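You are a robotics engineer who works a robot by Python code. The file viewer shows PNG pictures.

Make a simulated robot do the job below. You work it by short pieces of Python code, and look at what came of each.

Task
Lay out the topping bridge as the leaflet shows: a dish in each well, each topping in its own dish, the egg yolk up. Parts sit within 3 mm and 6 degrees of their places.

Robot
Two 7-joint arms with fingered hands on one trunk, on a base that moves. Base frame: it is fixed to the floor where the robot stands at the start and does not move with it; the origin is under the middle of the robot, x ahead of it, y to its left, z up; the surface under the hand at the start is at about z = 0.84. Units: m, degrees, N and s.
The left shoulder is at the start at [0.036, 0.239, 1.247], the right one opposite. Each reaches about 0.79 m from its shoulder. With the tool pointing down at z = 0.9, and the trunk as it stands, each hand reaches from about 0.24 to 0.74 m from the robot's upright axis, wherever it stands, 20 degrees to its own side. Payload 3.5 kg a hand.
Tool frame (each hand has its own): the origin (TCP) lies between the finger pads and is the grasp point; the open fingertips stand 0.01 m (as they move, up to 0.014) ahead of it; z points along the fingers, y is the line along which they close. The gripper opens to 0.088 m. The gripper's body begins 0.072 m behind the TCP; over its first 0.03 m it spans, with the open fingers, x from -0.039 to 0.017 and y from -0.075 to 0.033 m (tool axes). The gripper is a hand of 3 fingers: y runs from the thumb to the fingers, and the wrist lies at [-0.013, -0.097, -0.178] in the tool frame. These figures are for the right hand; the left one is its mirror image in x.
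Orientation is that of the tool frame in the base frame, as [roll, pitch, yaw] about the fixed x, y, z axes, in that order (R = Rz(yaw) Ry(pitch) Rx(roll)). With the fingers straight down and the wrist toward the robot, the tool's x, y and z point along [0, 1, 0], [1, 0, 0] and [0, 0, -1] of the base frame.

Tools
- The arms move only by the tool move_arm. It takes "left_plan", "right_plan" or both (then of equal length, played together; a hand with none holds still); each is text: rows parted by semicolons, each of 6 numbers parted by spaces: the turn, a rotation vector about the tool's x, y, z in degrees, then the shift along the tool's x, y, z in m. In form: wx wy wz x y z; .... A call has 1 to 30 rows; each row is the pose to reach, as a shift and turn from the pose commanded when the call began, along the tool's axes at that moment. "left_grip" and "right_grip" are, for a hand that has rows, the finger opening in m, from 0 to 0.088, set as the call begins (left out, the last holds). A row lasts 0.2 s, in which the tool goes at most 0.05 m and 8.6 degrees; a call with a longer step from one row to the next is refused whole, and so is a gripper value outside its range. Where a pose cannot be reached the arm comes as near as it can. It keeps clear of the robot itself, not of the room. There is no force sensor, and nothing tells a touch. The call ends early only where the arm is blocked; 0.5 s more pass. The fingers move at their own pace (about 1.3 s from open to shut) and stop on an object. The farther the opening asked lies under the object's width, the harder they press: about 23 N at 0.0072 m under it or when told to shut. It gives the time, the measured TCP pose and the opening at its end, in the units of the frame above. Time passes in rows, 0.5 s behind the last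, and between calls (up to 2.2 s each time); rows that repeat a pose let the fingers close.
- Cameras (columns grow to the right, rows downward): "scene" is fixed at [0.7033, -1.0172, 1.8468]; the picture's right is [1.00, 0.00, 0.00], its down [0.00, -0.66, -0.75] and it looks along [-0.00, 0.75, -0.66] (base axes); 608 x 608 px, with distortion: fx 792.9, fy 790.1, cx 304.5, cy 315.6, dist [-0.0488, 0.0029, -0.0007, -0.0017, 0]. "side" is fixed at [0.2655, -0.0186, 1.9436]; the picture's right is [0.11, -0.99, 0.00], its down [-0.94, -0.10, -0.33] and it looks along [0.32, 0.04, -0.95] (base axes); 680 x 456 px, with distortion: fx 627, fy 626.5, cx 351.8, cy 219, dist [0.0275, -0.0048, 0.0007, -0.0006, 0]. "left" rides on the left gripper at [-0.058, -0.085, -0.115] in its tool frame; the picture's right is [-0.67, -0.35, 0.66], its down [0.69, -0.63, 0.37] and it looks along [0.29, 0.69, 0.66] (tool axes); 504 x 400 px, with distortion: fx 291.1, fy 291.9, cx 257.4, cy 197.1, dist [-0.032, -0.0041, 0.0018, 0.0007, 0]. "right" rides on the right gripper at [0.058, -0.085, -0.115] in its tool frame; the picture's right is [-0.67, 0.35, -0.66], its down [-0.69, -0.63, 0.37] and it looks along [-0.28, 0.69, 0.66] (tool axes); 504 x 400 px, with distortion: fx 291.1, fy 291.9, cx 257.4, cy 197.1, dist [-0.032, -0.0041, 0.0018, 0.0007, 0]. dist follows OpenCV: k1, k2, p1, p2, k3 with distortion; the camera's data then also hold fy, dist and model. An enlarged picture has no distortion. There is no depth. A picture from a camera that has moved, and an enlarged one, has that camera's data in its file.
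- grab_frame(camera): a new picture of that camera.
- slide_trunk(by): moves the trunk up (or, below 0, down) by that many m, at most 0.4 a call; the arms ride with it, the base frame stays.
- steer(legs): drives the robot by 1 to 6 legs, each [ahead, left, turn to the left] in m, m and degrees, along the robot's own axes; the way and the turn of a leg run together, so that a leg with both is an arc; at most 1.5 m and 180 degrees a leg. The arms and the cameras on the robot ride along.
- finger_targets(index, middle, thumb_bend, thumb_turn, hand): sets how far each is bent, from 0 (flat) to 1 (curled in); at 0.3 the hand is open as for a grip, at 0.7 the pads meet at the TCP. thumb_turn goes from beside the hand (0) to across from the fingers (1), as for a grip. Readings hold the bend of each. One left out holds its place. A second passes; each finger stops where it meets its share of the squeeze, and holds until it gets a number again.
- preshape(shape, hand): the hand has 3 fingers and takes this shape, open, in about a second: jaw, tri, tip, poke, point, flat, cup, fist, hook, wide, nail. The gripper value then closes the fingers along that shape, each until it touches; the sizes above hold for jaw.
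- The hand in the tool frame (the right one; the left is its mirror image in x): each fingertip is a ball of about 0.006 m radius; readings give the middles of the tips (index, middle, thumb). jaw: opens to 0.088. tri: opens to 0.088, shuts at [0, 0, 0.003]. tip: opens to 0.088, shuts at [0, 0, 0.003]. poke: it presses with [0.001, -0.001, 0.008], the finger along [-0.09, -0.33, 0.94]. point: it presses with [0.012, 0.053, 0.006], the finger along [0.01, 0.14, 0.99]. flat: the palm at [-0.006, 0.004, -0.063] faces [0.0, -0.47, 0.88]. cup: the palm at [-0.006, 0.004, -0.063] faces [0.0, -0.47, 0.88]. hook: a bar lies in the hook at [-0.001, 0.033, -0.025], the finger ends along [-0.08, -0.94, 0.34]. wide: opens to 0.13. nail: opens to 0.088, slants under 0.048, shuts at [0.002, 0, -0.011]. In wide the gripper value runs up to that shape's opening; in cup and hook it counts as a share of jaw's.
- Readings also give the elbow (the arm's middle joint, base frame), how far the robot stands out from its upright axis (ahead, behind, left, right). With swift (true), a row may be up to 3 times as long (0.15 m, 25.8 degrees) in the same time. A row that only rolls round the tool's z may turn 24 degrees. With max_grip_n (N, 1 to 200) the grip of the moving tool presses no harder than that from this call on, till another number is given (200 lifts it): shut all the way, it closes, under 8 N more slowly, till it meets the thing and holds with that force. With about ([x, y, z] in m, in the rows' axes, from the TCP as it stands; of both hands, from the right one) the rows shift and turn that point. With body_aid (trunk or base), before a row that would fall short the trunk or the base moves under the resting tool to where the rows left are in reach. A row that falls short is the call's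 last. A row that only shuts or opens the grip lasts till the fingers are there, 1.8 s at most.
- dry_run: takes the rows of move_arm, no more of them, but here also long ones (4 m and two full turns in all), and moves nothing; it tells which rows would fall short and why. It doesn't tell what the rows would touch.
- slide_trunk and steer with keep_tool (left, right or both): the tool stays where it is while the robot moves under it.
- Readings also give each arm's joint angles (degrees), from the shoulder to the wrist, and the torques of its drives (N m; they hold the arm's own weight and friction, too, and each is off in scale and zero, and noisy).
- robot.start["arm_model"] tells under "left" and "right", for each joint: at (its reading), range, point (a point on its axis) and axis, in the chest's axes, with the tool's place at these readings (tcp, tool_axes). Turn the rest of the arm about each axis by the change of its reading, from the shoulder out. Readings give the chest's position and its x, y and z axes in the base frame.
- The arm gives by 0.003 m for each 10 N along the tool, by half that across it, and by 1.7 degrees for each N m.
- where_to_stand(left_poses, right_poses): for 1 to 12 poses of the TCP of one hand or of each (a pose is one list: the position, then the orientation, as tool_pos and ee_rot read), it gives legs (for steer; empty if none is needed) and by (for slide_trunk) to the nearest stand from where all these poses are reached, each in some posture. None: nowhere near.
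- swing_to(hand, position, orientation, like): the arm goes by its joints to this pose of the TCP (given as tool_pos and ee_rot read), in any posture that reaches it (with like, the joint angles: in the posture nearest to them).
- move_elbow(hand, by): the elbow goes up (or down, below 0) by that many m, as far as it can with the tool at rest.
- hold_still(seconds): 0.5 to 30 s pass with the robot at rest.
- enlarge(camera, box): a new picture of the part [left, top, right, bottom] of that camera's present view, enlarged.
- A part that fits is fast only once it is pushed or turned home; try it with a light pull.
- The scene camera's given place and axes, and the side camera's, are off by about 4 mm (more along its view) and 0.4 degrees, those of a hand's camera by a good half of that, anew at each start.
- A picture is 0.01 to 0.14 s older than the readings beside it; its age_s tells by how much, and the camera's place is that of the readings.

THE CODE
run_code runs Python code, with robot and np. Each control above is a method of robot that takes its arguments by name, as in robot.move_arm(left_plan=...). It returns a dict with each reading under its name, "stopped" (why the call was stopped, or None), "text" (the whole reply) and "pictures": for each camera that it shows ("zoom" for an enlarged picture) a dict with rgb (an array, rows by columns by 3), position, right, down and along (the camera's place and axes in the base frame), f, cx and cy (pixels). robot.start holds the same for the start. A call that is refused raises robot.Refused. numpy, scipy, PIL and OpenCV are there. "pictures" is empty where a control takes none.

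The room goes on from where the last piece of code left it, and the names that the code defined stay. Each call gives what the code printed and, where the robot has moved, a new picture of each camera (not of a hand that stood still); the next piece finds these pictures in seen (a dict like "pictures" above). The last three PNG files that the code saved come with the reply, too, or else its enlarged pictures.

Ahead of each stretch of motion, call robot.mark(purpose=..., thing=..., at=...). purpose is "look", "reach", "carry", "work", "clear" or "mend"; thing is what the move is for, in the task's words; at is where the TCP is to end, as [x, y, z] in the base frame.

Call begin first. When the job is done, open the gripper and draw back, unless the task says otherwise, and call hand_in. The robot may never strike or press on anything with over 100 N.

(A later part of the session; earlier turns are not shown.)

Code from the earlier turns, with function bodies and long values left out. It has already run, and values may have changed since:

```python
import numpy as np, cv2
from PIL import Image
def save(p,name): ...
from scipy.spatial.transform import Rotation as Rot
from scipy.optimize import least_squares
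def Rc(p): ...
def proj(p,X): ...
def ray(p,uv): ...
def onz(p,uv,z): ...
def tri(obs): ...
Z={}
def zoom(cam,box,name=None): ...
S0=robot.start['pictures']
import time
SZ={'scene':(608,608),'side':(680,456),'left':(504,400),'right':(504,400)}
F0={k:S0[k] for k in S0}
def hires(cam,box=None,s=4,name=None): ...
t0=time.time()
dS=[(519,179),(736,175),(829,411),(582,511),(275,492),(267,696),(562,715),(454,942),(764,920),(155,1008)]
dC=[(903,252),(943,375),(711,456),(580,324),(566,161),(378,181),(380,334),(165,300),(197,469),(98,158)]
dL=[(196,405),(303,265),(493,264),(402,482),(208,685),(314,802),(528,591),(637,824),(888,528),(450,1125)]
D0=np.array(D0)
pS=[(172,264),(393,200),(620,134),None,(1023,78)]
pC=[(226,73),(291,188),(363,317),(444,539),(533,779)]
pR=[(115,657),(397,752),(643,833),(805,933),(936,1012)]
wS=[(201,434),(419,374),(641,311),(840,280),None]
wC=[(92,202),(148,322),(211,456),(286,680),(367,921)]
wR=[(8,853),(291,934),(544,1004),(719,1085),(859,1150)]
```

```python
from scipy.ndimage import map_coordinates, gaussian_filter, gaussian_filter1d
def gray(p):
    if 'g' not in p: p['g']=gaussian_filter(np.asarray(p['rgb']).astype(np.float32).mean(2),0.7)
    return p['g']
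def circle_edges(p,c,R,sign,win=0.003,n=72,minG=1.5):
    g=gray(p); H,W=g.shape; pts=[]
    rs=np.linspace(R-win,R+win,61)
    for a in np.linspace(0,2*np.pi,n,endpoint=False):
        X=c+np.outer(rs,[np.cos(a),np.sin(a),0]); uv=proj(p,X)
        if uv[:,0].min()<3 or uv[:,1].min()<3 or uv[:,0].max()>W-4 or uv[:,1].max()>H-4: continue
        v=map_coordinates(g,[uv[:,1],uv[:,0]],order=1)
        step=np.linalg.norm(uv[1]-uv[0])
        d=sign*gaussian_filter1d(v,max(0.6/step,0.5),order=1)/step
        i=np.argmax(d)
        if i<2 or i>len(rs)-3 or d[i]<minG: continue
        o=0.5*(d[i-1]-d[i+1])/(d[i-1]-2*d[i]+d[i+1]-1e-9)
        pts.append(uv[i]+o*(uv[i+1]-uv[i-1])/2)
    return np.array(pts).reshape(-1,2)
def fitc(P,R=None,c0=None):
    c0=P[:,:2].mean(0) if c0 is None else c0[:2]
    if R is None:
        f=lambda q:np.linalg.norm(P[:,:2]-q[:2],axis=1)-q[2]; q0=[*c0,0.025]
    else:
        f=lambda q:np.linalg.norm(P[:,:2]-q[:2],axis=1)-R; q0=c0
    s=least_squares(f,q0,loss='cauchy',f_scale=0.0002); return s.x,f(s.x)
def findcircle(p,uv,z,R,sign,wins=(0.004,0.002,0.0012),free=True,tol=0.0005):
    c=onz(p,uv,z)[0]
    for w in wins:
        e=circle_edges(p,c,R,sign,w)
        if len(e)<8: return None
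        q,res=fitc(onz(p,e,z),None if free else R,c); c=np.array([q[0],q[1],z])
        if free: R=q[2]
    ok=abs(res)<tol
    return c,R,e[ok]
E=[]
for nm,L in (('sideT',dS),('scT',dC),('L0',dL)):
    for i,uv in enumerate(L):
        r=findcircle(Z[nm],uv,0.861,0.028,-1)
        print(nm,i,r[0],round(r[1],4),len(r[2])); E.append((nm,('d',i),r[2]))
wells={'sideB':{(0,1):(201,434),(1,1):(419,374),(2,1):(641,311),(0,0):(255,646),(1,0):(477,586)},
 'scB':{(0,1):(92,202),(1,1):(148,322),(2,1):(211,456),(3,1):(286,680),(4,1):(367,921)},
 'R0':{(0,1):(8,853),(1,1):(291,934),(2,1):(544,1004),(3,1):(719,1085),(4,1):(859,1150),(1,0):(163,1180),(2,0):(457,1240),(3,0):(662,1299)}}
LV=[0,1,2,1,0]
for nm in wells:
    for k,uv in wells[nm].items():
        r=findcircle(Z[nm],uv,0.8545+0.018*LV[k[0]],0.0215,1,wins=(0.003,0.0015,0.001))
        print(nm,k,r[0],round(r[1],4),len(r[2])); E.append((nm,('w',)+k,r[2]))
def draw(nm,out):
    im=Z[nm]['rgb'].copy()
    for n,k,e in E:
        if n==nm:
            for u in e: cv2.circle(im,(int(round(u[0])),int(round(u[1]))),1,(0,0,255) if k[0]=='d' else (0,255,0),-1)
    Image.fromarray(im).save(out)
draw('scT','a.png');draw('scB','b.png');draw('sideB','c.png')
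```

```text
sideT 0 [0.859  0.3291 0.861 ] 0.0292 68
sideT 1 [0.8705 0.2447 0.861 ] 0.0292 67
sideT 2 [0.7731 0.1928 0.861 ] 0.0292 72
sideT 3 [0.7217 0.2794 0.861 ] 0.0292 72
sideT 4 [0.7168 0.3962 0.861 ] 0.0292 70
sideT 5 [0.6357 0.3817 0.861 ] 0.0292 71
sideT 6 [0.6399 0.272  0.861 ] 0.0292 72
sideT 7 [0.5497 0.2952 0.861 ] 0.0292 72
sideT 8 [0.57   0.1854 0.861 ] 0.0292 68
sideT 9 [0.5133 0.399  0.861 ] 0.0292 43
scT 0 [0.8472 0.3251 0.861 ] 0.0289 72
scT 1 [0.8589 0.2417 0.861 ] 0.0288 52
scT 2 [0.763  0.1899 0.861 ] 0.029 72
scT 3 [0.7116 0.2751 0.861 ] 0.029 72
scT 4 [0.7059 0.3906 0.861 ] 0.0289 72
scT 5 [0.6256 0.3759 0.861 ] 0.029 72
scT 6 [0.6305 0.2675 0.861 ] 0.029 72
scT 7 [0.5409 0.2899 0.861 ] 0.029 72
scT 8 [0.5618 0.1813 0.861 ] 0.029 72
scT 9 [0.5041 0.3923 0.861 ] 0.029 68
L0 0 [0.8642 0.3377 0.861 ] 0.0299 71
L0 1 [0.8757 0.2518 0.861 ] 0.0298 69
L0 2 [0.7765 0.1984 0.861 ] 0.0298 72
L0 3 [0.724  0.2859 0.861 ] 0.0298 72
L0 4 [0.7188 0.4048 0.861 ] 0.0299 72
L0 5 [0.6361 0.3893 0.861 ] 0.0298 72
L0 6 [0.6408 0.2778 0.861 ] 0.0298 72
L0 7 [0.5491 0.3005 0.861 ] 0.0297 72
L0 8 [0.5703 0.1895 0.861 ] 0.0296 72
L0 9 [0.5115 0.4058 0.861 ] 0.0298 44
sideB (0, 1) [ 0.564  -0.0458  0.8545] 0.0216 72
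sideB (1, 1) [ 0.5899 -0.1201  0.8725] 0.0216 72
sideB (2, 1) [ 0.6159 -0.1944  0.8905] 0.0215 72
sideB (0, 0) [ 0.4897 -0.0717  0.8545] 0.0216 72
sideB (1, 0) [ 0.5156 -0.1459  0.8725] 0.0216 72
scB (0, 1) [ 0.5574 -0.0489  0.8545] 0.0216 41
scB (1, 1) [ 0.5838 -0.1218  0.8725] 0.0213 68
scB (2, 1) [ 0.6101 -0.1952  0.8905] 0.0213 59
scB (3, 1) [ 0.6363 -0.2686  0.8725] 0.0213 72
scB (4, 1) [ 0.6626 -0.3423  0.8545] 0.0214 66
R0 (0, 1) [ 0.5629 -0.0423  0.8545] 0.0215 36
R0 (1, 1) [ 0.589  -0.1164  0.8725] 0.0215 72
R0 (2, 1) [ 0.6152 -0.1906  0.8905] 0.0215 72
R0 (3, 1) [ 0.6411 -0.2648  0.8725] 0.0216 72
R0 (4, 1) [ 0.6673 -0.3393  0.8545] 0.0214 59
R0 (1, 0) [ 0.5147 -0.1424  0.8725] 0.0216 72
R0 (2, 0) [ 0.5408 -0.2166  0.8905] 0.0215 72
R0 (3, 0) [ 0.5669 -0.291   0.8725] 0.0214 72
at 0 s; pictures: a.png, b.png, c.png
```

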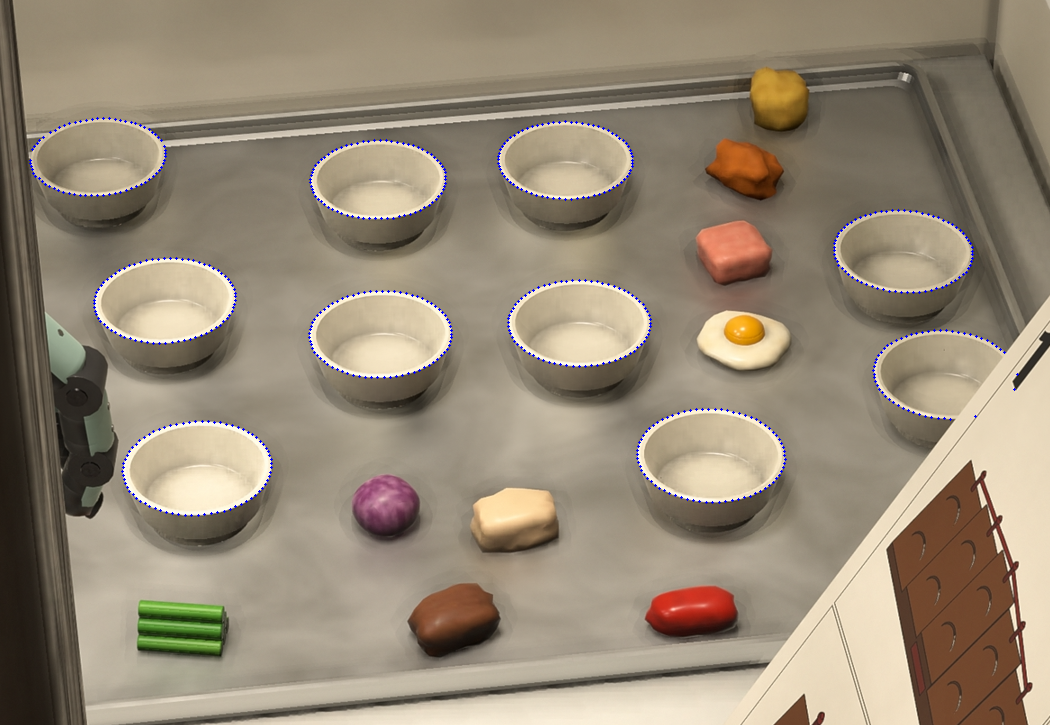

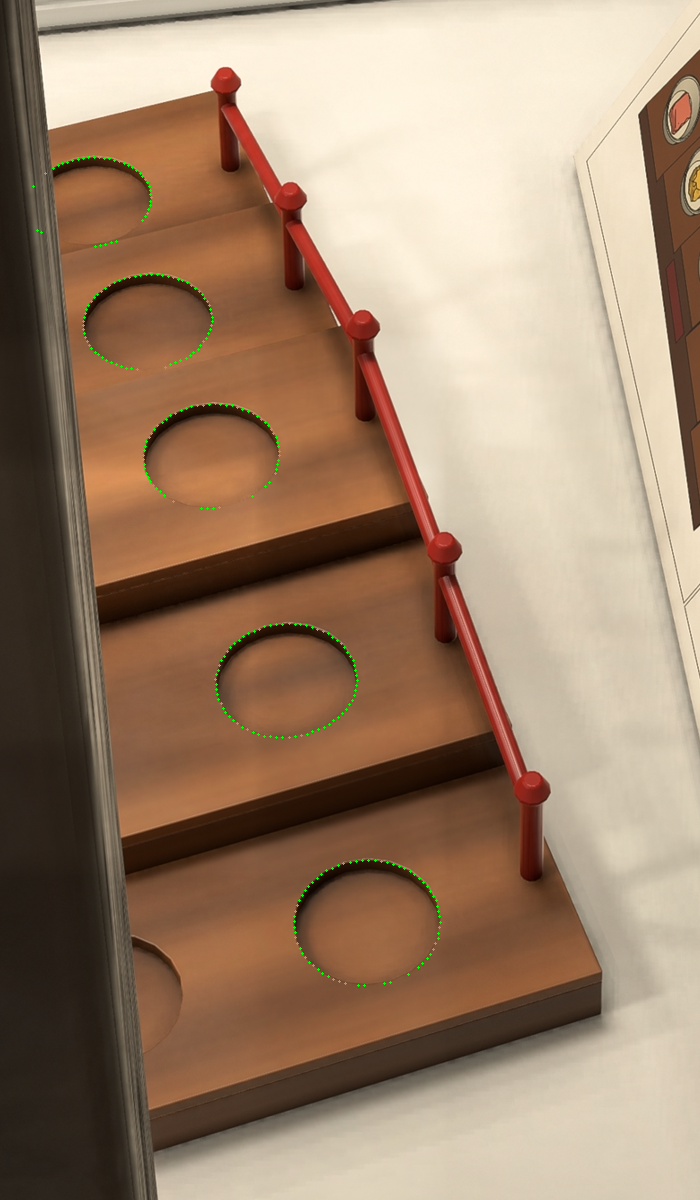

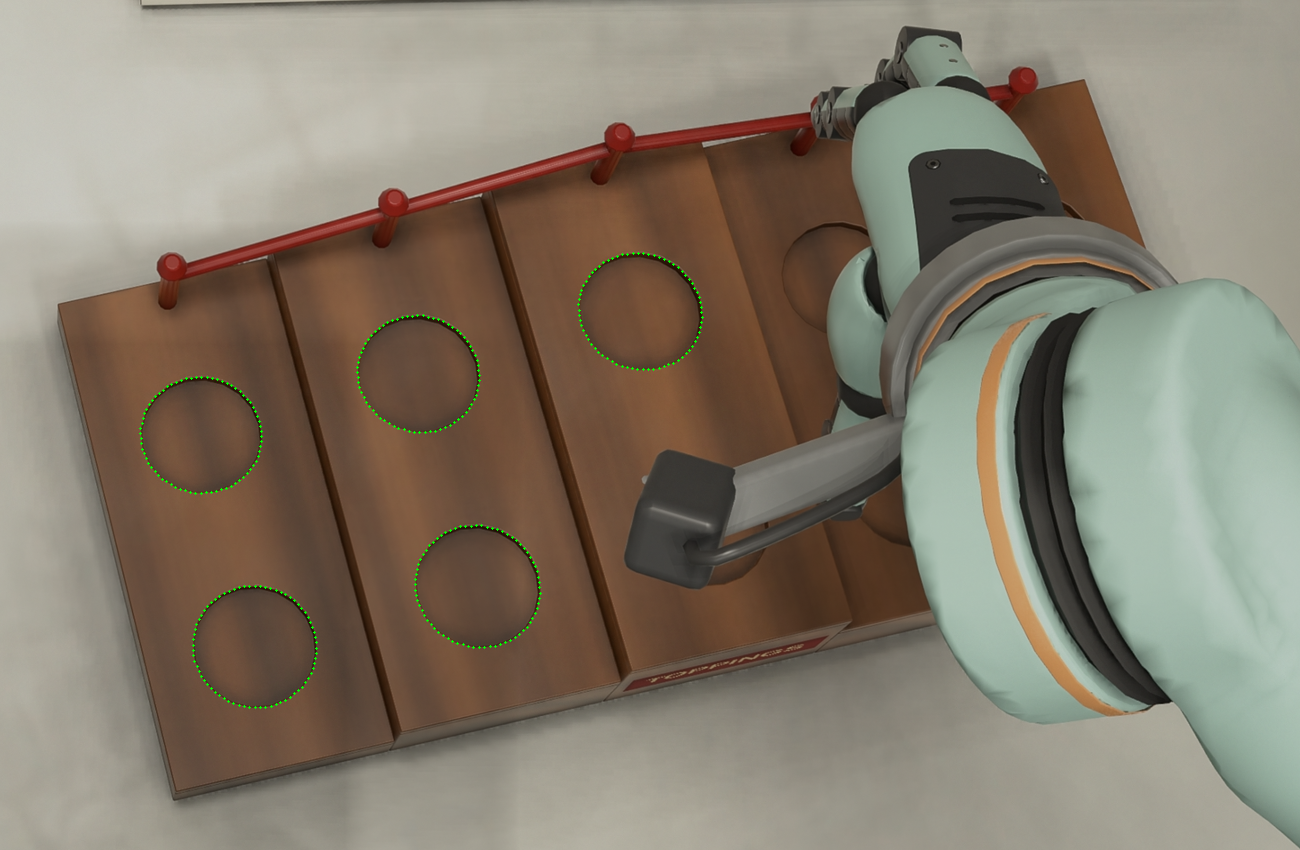

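```python
CAMS=['side','scene','left','right']
COR={c:np.zeros(6) for c in CAMS}
def cor(p,c=None,extra=None):
    c=COR[p['cam']] if c is None else c
    if extra is not None: c=c+extra
    R=Rc(p); 
    U,_,Vt=np.linalg.svd(R); R=U@Vt
    R2=Rot.from_rotvec(c[3:]).as_matrix().T@R
    q=dict(p); q['position']=p['position']+c[:3]@R; q['right'],q['down'],q['along']=R2
    return q
def well(B,i,j):
    x,y,yaw,px,py,z0,h=B[:7]
    u=np.array([np.cos(yaw),np.sin(yaw),0]); v=np.array([np.sin(yaw),-np.cos(yaw),0])
    return np.array([x,y,z0+h*LV[i]])+u*(j-.5)*px+v*(i-2)*py
PTS=[]
for i,(a,b,c) in enumerate(zip(pS,pC,pR)):
    PTS+= [('scB',i,b),('R0',i,c)]+([('sideB',i,a)] if a else [])
def post(B,i):
    yaw=B[2]; u=np.array([np.cos(yaw),np.sin(yaw),0])
    return well(B,i,1)+u*B[8]+np.array([0,0,B[9]])
B=np.array([0.578,-0.205,np.radians(19.2),0.0787,0.0787,0.8545,0.018,0.0215,0.05,0.046])
DP=np.r_[D0[:,:2].ravel(),0.861,0.029]
PRI={'side':np.r_[.003,.003,.006,[np.radians(.3)]*3],'scene':np.r_[.003,.003,.006,[np.radians(.3)]*3],'left':np.r_[.0017,.0017,.003,[np.radians(.18)]*3],'right':np.r_[.0017,.0017,.003,[np.radians(.18)]*3]}
def resid(q):
    C={c:q[6*i:6*i+6] for i,c in enumerate(CAMS)}; B=q[24:34]; DP=q[34:56]
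    r=[C[c]/PRI[c] for c in CAMS]; P={}
    for nm,k,e in E:
        if nm not in P: P[nm]=cor(Z[nm],C[Z[nm]['cam']])
        if k[0]=='d': c=np.r_[DP[2*k[1]:2*k[1]+2],DP[20]]; R=DP[21]
        else: c=well(B,k[1],k[2]); R=B[7]
        X=onz(P[nm],e,c[2]); r.append((np.linalg.norm(X[:,:2]-c[:2],axis=1)-R)/0.0005)
    for nm,i,uv in PTS: r.append((proj(P[nm],post(B,i))[0]-uv)/1.5)
    return np.concatenate(r)
q0=np.r_[np.zeros(24),B,DP]
s=least_squares(resid,q0,x_scale=0.001)
q=s.x; cov=np.linalg.inv(s.jac.T@s.jac); sd=np.sqrt(np.diag(cov))
for i,c in enumerate(CAMS): COR[c]=q[6*i:6*i+6]; print(c,q[6*i:6*i+3]*1000,np.degrees(q[6*i+3:6*i+6]))
B=q[24:34];DP=q[34:56]
print(B,np.degrees(B[2]),sd[24:34]); print(DP[:20].reshape(-1,2),DP[20:],sd[34:56]); print(np.std(s.fun[24:]))
for i in range(5): print(i,well(B,i,0),well(B,i,1))
```

```text
side [-0.4032 -0.5481  2.9891] [-0.1157 -0.2115 -0.2052]
scene [-0.0243 -2.8241  1.3913] [0.1774 0.1622 0.0621]
left [ 0.5389 -0.0179  1.7385] [0.0577 0.4397 0.0015]
right [ 0.4469  0.5966 -0.9392] [ 0.1827 -0.161   0.037 ]
[ 0.5765 -0.2018  0.3398  0.0782  0.0781  0.8578  0.0181  0.0214  0.0513  0.0445] 19.47173471887237 [0.0015 0.0013 0.0016 0.0003 0.0003 0.0021 0.0001 0.0001 0.0002 0.0003]
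[[0.8523 0.3322]
 [0.8639 0.2484]
 [0.7675 0.1965]
 [0.7163 0.2822]
 [0.711  0.3984]
 [0.6305 0.3837]
 [0.6351 0.2746]
 [0.5455 0.2973]
 [0.5661 0.1883]
 [0.5089 0.4004]] [0.8653 0.029 ] [0.0022 0.0017 0.0022 0.0016 0.002  0.0014 0.0019 0.0015 0.002  0.0018 0.0018 0.0018 0.0017 0.0015 0.0016 0.0015 0.0016 0.0013 0.0017 0.0018 0.0021 0.0001]
0.23398784695060976
0 [ 0.4875 -0.0675  0.8578] [ 0.5613 -0.0414  0.8578]
1 [ 0.5136 -0.1412  0.8758] [ 0.5873 -0.1151  0.8758]
2 [ 0.5396 -0.2149  0.8939] [ 0.6134 -0.1888  0.8939]
3 [ 0.5657 -0.2885  0.8758] [ 0.6394 -0.2625  0.8758]
4 [ 0.5917 -0.3622  0.8578] [ 0.6655 -0.3361  0.8578]
at 0 s; pictures: none, as the robot has not moved
```

```python
hires('side',[484,112,610,176],6,'leafA')
hires('side',[378,112,492,172],6,'leafB')
save(Z['leafA'],'a.png')
for nm in Z:
    if 'cam' in Z[nm]: pass
C={nm:cor(Z[nm]) for nm in ['sideT','sideB','scT','scB','L0','R0']}
print('corner top',onz(C['scB'],(602,970),B[5]),onz(C['sideB'],(1085,80),B[5]),onz(C['R0'],(949,1048),B[5]))
ct=onz(C['scB'],(602,970),B[5])[0]
for z in np.arange(0.834,0.848,0.002): print(round(z,3),proj(C['scB'],[ct[0],ct[1],z]))
tS={'yellow':(167,265),'orange':(285,322),'ham':(437,353),'egg':(586,367),'black':(952,254),'red':(1021,472),'tofu':(856,621),'brown':(1002,694),'purple':(814,745),'green':(975,960)}
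tC={'yellow':(779,99),'orange':(745,169),'ham':(734,251),'egg':(744,340),'red':(691,611),'tofu':(515,519),'brown':(454,619),'purple':(386,505),'green':(182,628)}
tL={'ham':(238,531),'egg':(326,442),'black':(470,156),'red':(660,152),'tofu':(662,332),'brown':(842,231),'purple':(738,416),'green':(1120,370)}
tR={'black':(203,91),'red':(102,229)}
T0={}
for k in tS:
    o=[(C[n],d[k]) for n,d in (('sideT',tS),('scT',tC),('L0',tL),('R0',tR)) if k in d]
    X,e=tri(o); T0[k]=X; print(k,X,np.array(e))
```

```text
corner top [[ 0.7341 -0.3526  0.8578]] [[ 0.7337 -0.3537  0.8578]] [[ 0.7342 -0.3529  0.8578]]
0.834 [[ 600.5214 1016.6696]]
0.836 [[ 600.6443 1012.7915]]
0.838 [[ 600.7674 1008.9046]]
0.84 [[ 600.8909 1005.009 ]]
0.842 [[ 601.0146 1001.1046]]
0.844 [[601.1385 997.1914]]
0.846 [[601.2628 993.2693]]
0.848 [[601.3873 989.3383]]
yellow [0.8068 0.466  0.8513] [0.0001 0.0001]
orange [0.7897 0.4165 0.8477] [0.0002 0.0002]
ham [0.7826 0.3545 0.8484] [0.0002 0.0004 0.0005]
egg [0.785  0.2971 0.8449] [0.0002 0.0001 0.0002]
black [0.8473 0.1631 0.8477] [0.0009 0.0007 0.0008]
red [0.7584 0.123  0.8483] [0.0002 0.0002 0.0004 0.0006]
tofu [0.6905 0.1765 0.8485] [0.0002 0.0004 0.0003]
brown [0.6676 0.1175 0.8484] [0.0003 0.0004 0.0006]
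purple [0.6397 0.1843 0.8492] [0.0003 0.0004 0.0002]
green [0.565  0.1141 0.8469] [0.0007 0.0005 0.0007]
at 0 s; pictures: a.png
```

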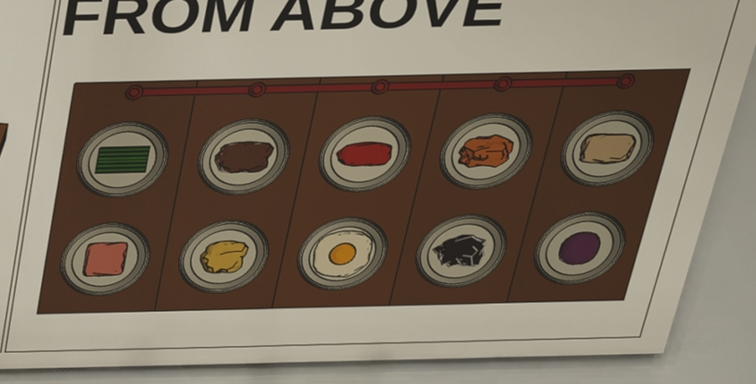

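```python
yaw=B[2]; U=np.array([np.cos(yaw),np.sin(yaw),0]); V=np.array([np.sin(yaw),-np.cos(yaw),0]); BC=np.array([B[0],B[1],0])
for uv in [(176,790),(59,304)]:
    X=onz(C['sideB'],uv,B[5])[0]-BC; print(X@U,X@V)
src=np.float32([(75,83),(690,69),(624,300),(37,313)])
k=4000.; u0,u1=0.098,-0.0785
dst=np.float32([(0,0),(0.391*k,0),(0.391*k,(u0-u1)*k),(0,(u0-u1)*k)])
Hm=cv2.getPerspectiveTransform(src,dst)
leaf=cv2.warpPerspective(Z['leafA']['rgb'],Hm,(int(.391*k),int((u0-u1)*k)),flags=cv2.INTER_CUBIC)
im=leaf.copy()
for i in range(5):
    for j in range(2):
        c=(int((0.1955+(i-2)*.0782)*k),int((u0-(j-.5)*.0782)*k)); cv2.drawMarker(im,c,(0,255,255),cv2.MARKER_CROSS,12,1)
Image.fromarray(im).save('a.png')
def ortho(p,c,half=0.022,k=6000,ang=0):
    n=int(2*half*k); a=np.radians(ang); up=np.array([np.cos(a),np.sin(a),0]); rt=np.array([np.sin(a),-np.cos(a),0])
    yy,xx=np.mgrid[:n,:n]; X=np.asarray(c)+(xx.ravel()[:,None]-n/2)/k*rt-(yy.ravel()[:,None]-n/2)/k*up
    uv=proj(p,X).astype(np.float32).reshape(n,n,2)
    return cv2.remap(np.asarray(p['rgb']).astype(np.uint8),uv[...,0],uv[...,1],cv2.INTER_CUBIC)
LAY={'green':(0,1),'brown':(1,1),'red':(2,1),'orange':(3,1),'tofu':(4,1),'ham':(0,0),'yellow':(1,0),'egg':(2,0),'black':(3,0),'purple':(4,0)}
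def leafcrop(name,half=0.022,kk=6000):
    i,j=LAY[name]; c=((0.1955+(i-2)*.0782)*k,(u0-(j-.5)*.0782)*k); n=int(2*half*kk); s=k/kk
    M=np.array([[s,0,c[0]-s*n/2],[0,s,c[1]-s*n/2]])
    return cv2.warpAffine(leaf,M,(n,n),flags=cv2.INTER_CUBIC|cv2.WARP_INVERSE_MAP)
names=list(LAY)
rows=[]
for grp in (names[:5],names[5:]):
    rows.append(np.hstack([leafcrop(n) for n in grp])); rows.append(np.hstack([ortho(C['sideT'],T0[n]) for n in grp]))
Image.fromarray(np.vstack(rows)).save('b.png')
```

```text
-0.08151821816861916 -0.1948354786430211
0.09794538847913617 -0.19456685111771851
at 0 s; pictures: a.png, b.png
```

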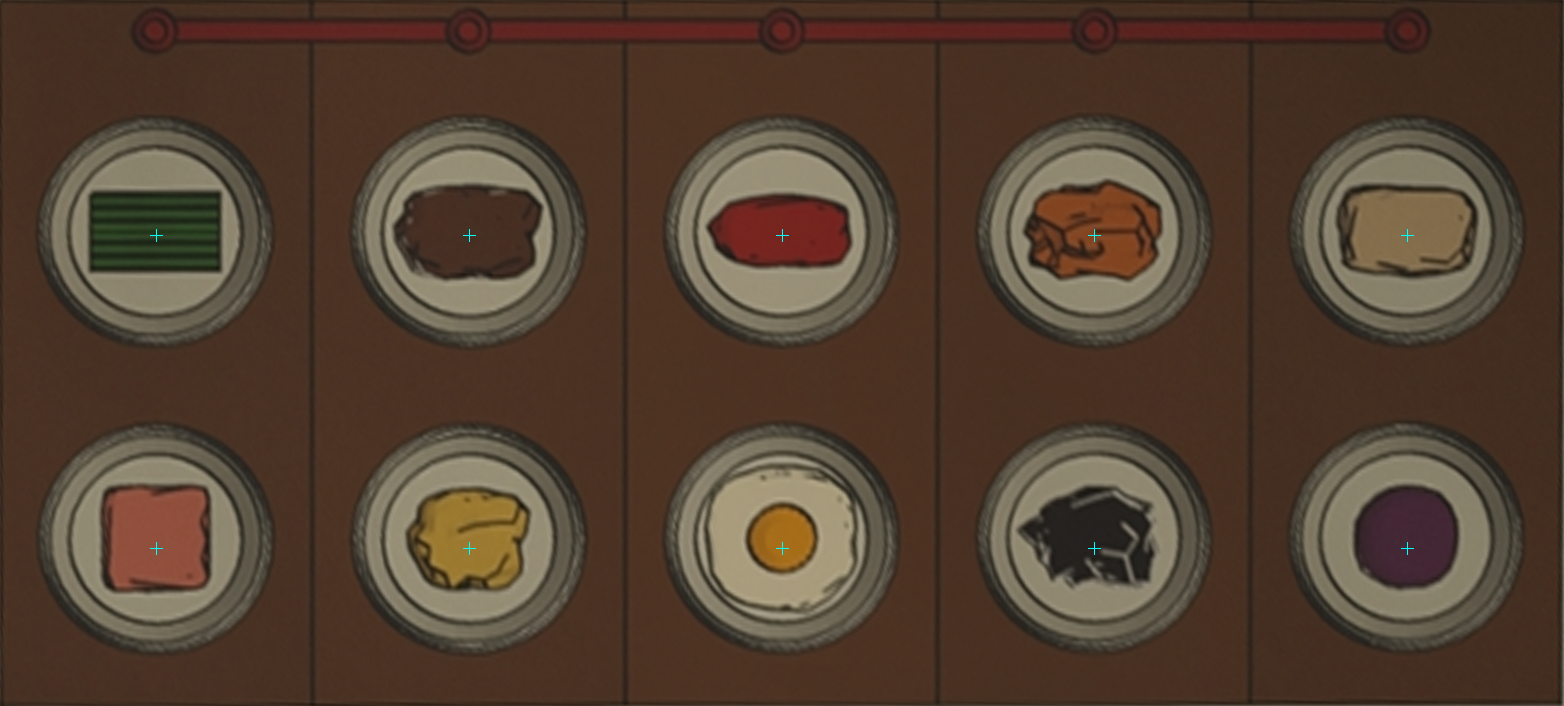

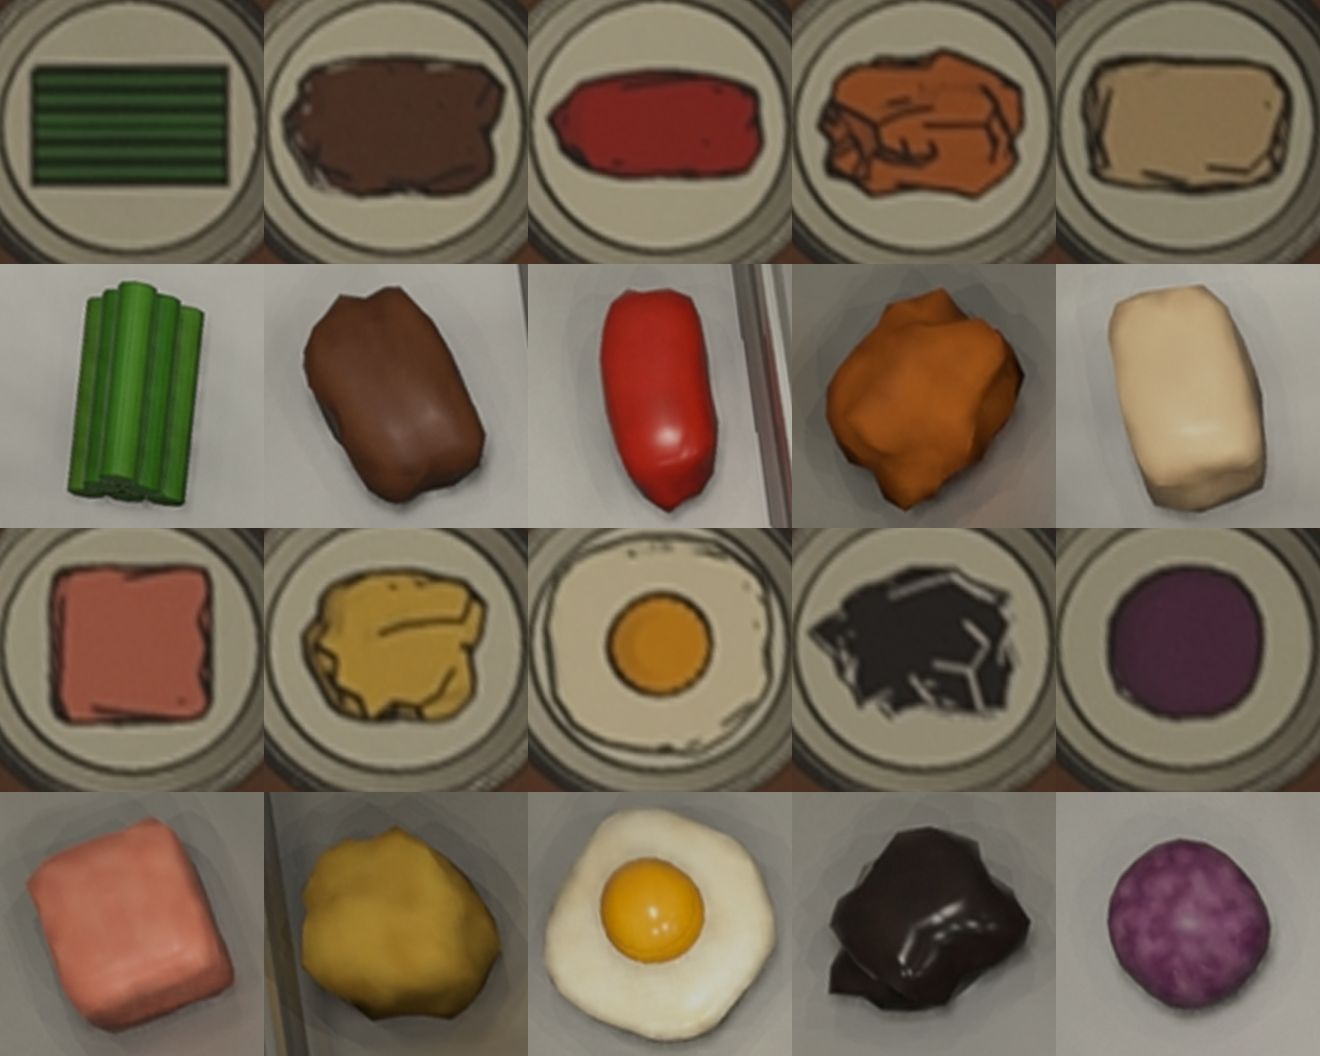

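```python
hires('scene',[170,105,240,175],6,'fL'); hires('scene',[180,245,250,315],6,'fR'); hires('scene',[320,235,390,305],6,'eggS')
st=robot.start
def TR(pos,rpy): return np.array(pos,float),Rot.from_euler('xyz',rpy,degrees=True).as_matrix()
ims=[]
for nm,h in (('fL','left'),('fR','right')):
    p=cor(Z[nm]); im=p['rgb'].copy(); P,R=TR(st[h+'_tool_pos'],st[h+'_ee_rot'])
    for t in st[h+'_fingertips']:
        X=P+R@np.array(t); uv=proj(p,X)[0]; rr=0.006*p['f']/((X-p['position'])@p['along'])
        cv2.circle(im,(int(uv[0]),int(uv[1])),int(rr),(255,0,0),1)
    ims.append(im)
ims.append(Z['eggS']['rgb'])
Image.fromarray(np.hstack(ims)).resize((1890,630),Image.BICUBIC).save('a.png')
def pose(p,head): return [float(p[0]),float(p[1]),float(p[2]),180,0,90+head]
print(robot.where_to_stand(left_poses=[pose([0.852,0.332,0.857],0),pose([0.864,0.248,0.857],0),pose([0.807,0.466,0.85],0),pose([0.509,0.4,0.857],0),pose(well(B,4,1),0),pose(well(B,4,0),0),pose(well(B,0,0),0)])['text'])
print(robot.where_to_stand(left_poses=[pose([0.852,0.332,0.857],0),pose([0.864,0.248,0.857],0),pose([0.807,0.466,0.85],0),pose([0.509,0.4,0.857],0),pose(well(B,2,1),0),pose(well(B,2,0),0),pose(well(B,0,0),0)])['text'])
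hires('side',[0,290,680,456],2,'front'); save(Z['front'],'b.png')
```

```text
legs: [[0.075, 0.075, 0.0], [0.0, 0.0, -60.0]]
by: -0.1
legs: [[0.075, 0.075, 0.0], [0.0, 0.0, -60.0]]
by: -0.1
at 0 s; pictures: scene, side, a.png, b.png
```

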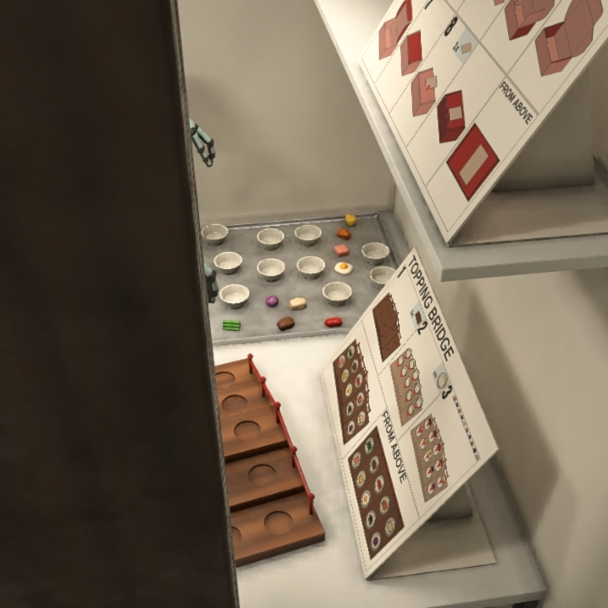

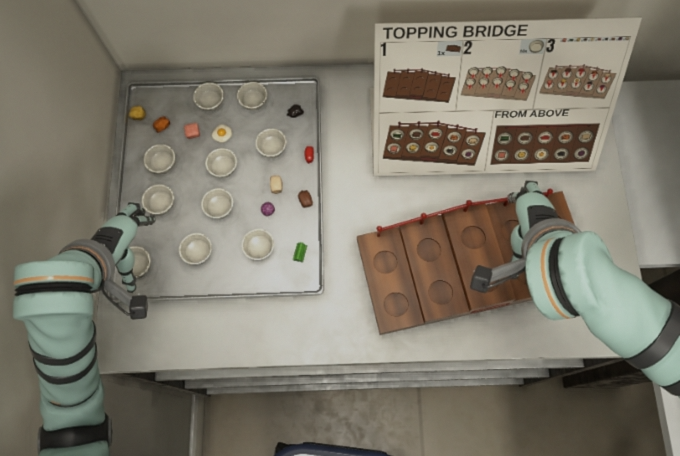

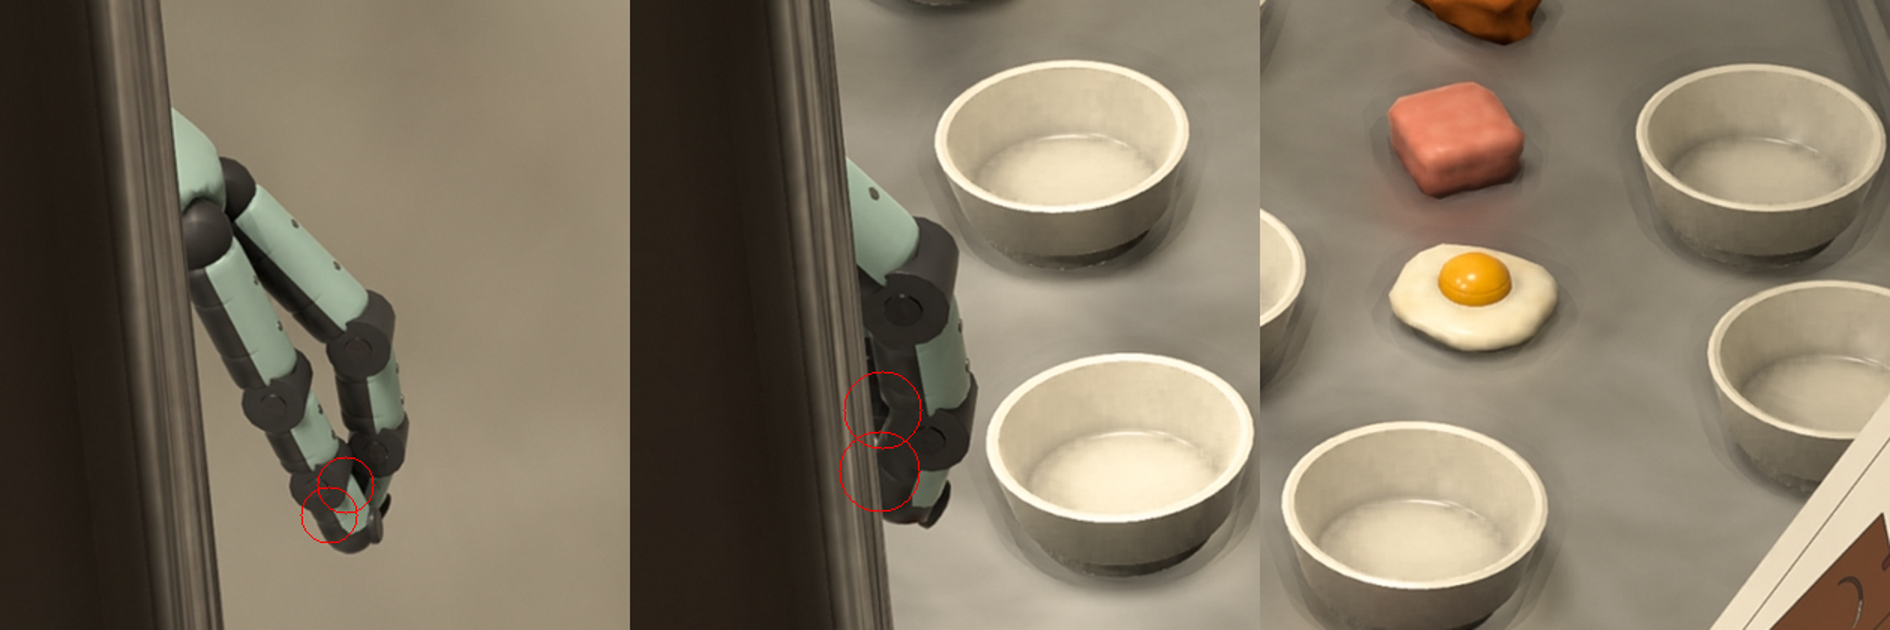

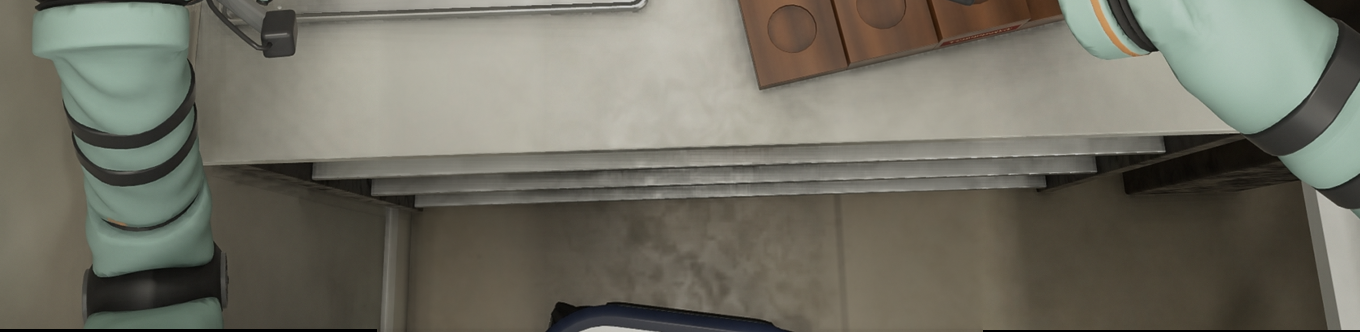

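```python
hires('left',[160,140,360,380],4,'L0f'); hires('right',[150,140,350,380],4,'R0f')
hires('side',[100,190,170,310],6,'sfL'); hires('side',[490,170,560,290],6,'sfR')
def tipsW(r,h):
    P,R=TR(r[h+'_tool_pos'],r[h+'_ee_rot']); return P+np.array(r[h+'_fingertips'])@R.T
def drawtips(nm,r,h):
    im=Z[nm]['rgb'].copy()
    for p,col in ((Z[nm],(0,0,255)),(cor(Z[nm]),(255,0,0))):
        for X in tipsW(r,h):
            uv=proj(p,X)[0]; rr=0.006*p['f']/((X-p['position'])@p['along'])
            cv2.circle(im,(int(uv[0]),int(uv[1])),int(rr),col,1)
    return im
Image.fromarray(np.hstack([drawtips('L0f',st,'left'),drawtips('R0f',st,'right')])).save('a.png')
Image.fromarray(np.hstack([drawtips('sfL',st,'left'),drawtips('sfR',st,'right')])).resize((1260,1080),Image.BICUBIC).save('b.png')
Image.fromarray(np.hstack([drawtips('fL',st,'left'),drawtips('fR',st,'right')])).resize((1260,630),Image.BICUBIC).save('c.png')
```

```text
at 0 s; pictures: a.png, b.png, c.png
```

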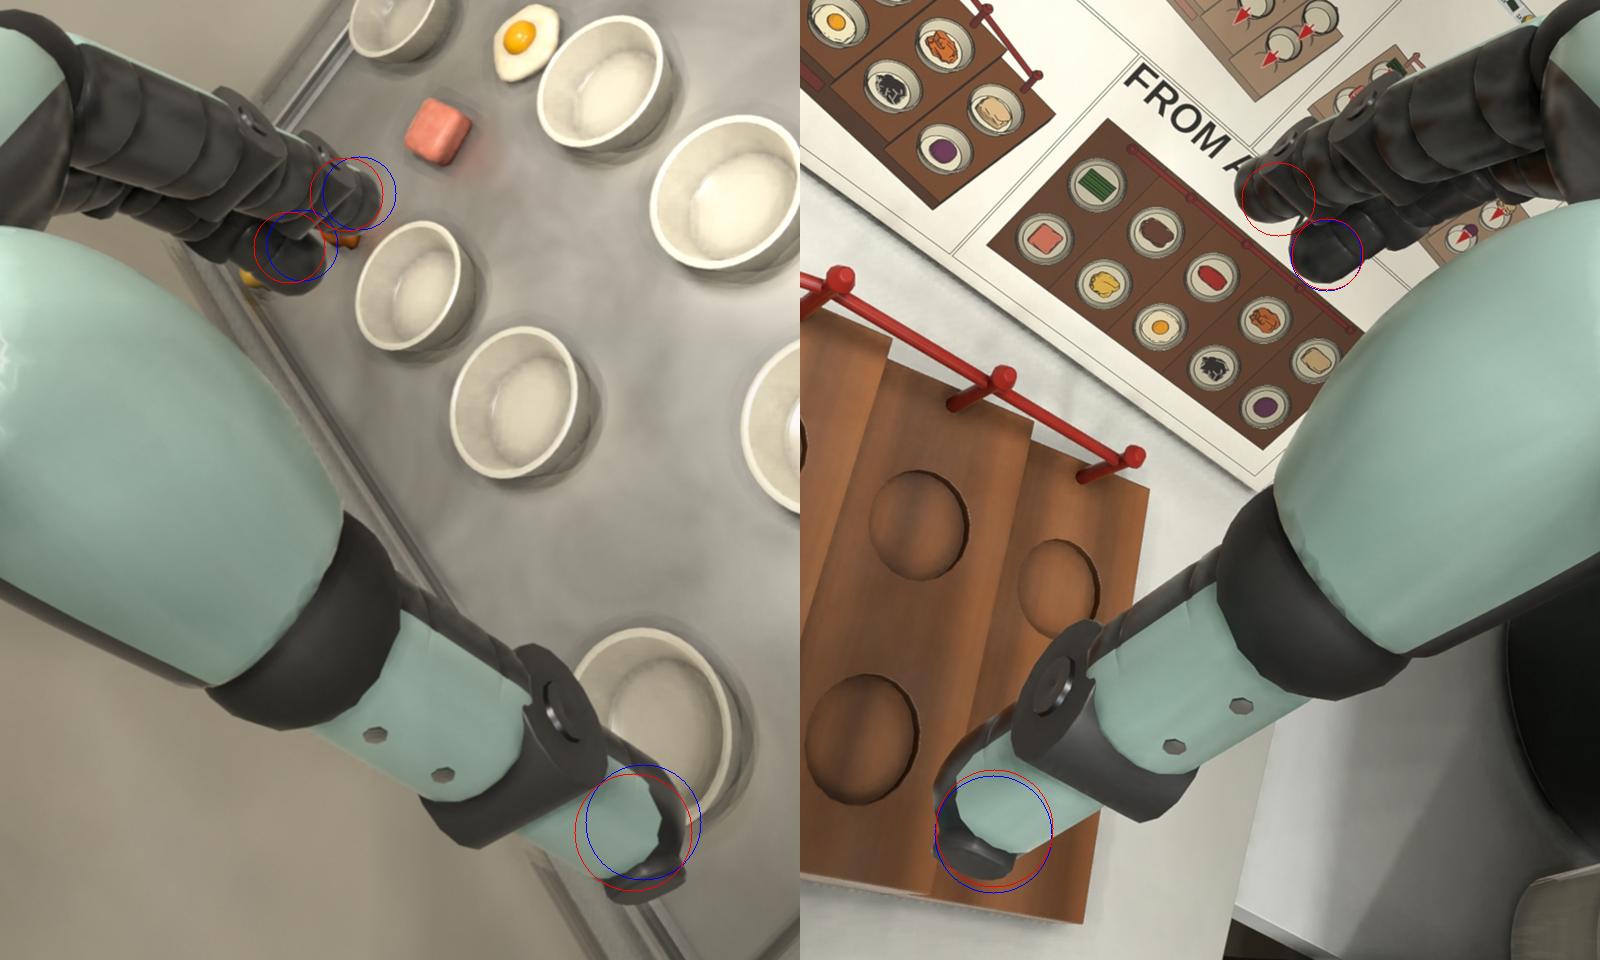

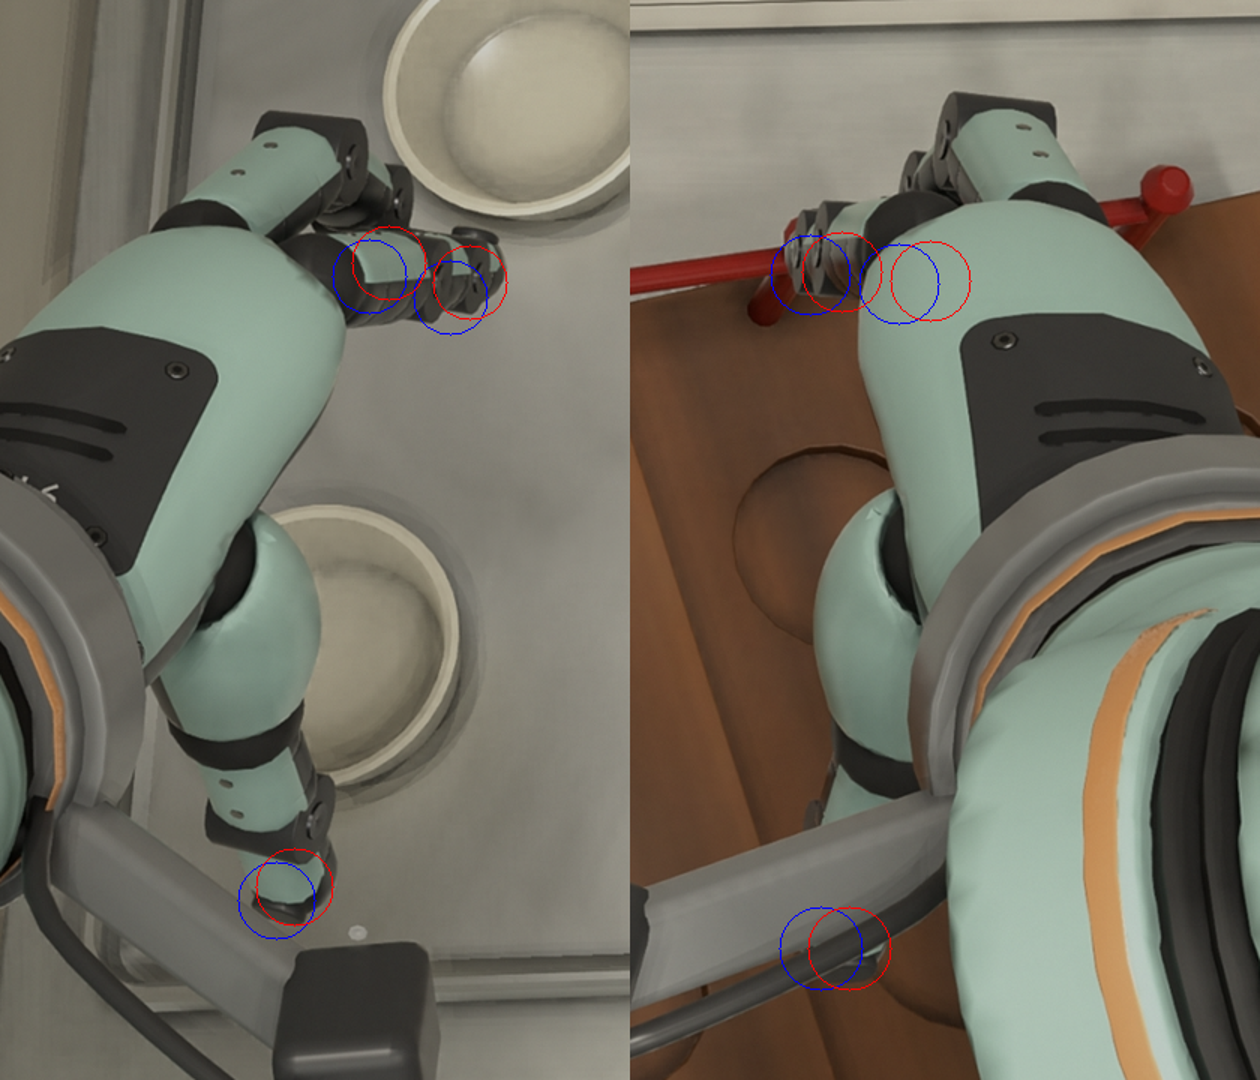

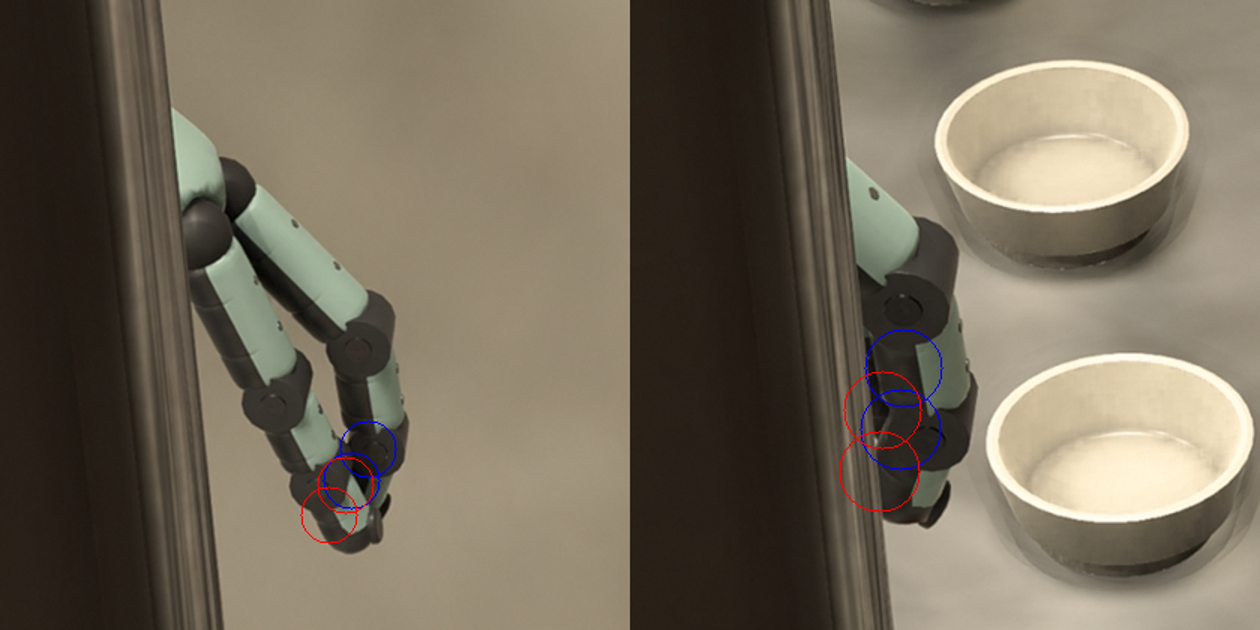

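```python
for c in CAMS: S0[c]['cam']=c
sd_=cor(S0['side']); sc_=cor(S0['scene'])
print('table front',onz(sd_,[(103,373),(350,364),(615,357)],0.836))
print('table back',onz(sd_,[(123,70),(370,63)],0.836))
print('table right',onz(sd_,[(620,170),(640,300)],0.836))
print('rack low',onz(sd_,[(208,394),(520,384)],0.1))
for z in (0.1,0.2,0.3,0.4): print('base front',z,onz(sd_,[(278,444),(305,442),(385,451)],z).ravel())
print('floor: left wall foot',onz(sd_,[(205,396),(203,455)],0.0))
print('dark thing foot',onz(sd_,[(563,377),(565,387),(650,380)],0.0))
for z in (0.7,0.8,0.9): print('white thing right',z,onz(sd_,[(652,381),(665,450)],z).ravel())
print('leaflet bottom L',tri([(sd_,(374,175)),(sc_,(320,373))]),'R',tri([(sd_,(596,170)),(sc_,(366,578))]))
print('leaflet top L',tri([(sd_,(375,23)),(sc_,(415,249))]),'R',tri([(sd_,(642,18)),(sc_,(498,451))]))
print('tray corners',onz(sd_,[(124,82),(319,77),(323,294),(110,300)],0.845))
save(cor(S0['right']),'a.png')
hires('right',[230,250,504,400],4,'Rlow'); save(Z['Rlow'],'a.png')
hires('side',[540,60,680,456],3,'sR'); save(Z['sR'],'b.png')
```

```text
table front [[ 0.3174  0.4183  0.836 ]
 [ 0.3794  0.0006  0.836 ]
 [ 0.4444 -0.4512  0.836 ]]
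table back [[0.9059 0.523  0.836 ]
 [0.9798 0.0295 0.836 ]]
table right [[ 0.7986 -0.4681  0.836 ]
 [ 0.5498 -0.4972  0.836 ]]
rack low [[ 0.3271  0.4017  0.1   ]
 [ 0.4552 -0.4722  0.1   ]]
base front 0.1 [ 0.2183  0.185   0.1     0.2318  0.1119  0.1     0.234  -0.1094  0.1   ]
base front 0.2 [ 0.221   0.174   0.2     0.2337  0.1049  0.2     0.2357 -0.1045  0.2   ]
base front 0.3 [ 0.2236  0.163   0.3     0.2356  0.0978  0.3     0.2375 -0.0995  0.3   ]
base front 0.4 [ 0.2263  0.1519  0.4     0.2375  0.0907  0.4     0.2393 -0.0945  0.4   ]
floor: left wall foot [[0.3237 0.4323 0.    ]
 [0.1624 0.4062 0.    ]]
dark thing foot [[ 0.501  -0.6239 -0.    ]
 [ 0.4726 -0.6298 -0.    ]
 [ 0.5232 -0.8801  0.    ]]
white thing right 0.7 [ 0.4293 -0.5729  0.7     0.3078 -0.5908  0.7   ]
white thing right 0.8 [ 0.4163 -0.5282  0.8     0.3045 -0.5446  0.8   ]
white thing right 0.9 [ 0.4032 -0.4835  0.9     0.3012 -0.4985  0.9   ]
leaflet bottom L (array([ 0.7326, -0.0046,  0.8391]), [np.float64(0.001362495084662389), np.float64(0.0013624950846624685)]) R (array([ 0.7899, -0.4197,  0.8448]), [np.float64(0.0006051035396046577), np.float64(0.0006051035396049185)])
leaflet top L (array([0.8819, 0.0176, 1.0991]), [np.float64(0.001487634827298984), np.float64(0.0014876348272990932)]) R (array([ 0.9381, -0.3998,  1.0998]), [np.float64(0.0002484276306329769), np.float64(0.00024842763063242514)])
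tray corners [[0.8741 0.5104 0.845 ]
 [0.9303 0.1271 0.845 ]
 [0.4936 0.0621 0.845 ]
 [0.4408 0.4334 0.845 ]]
at 0 s; pictures: a.png, b.png
```

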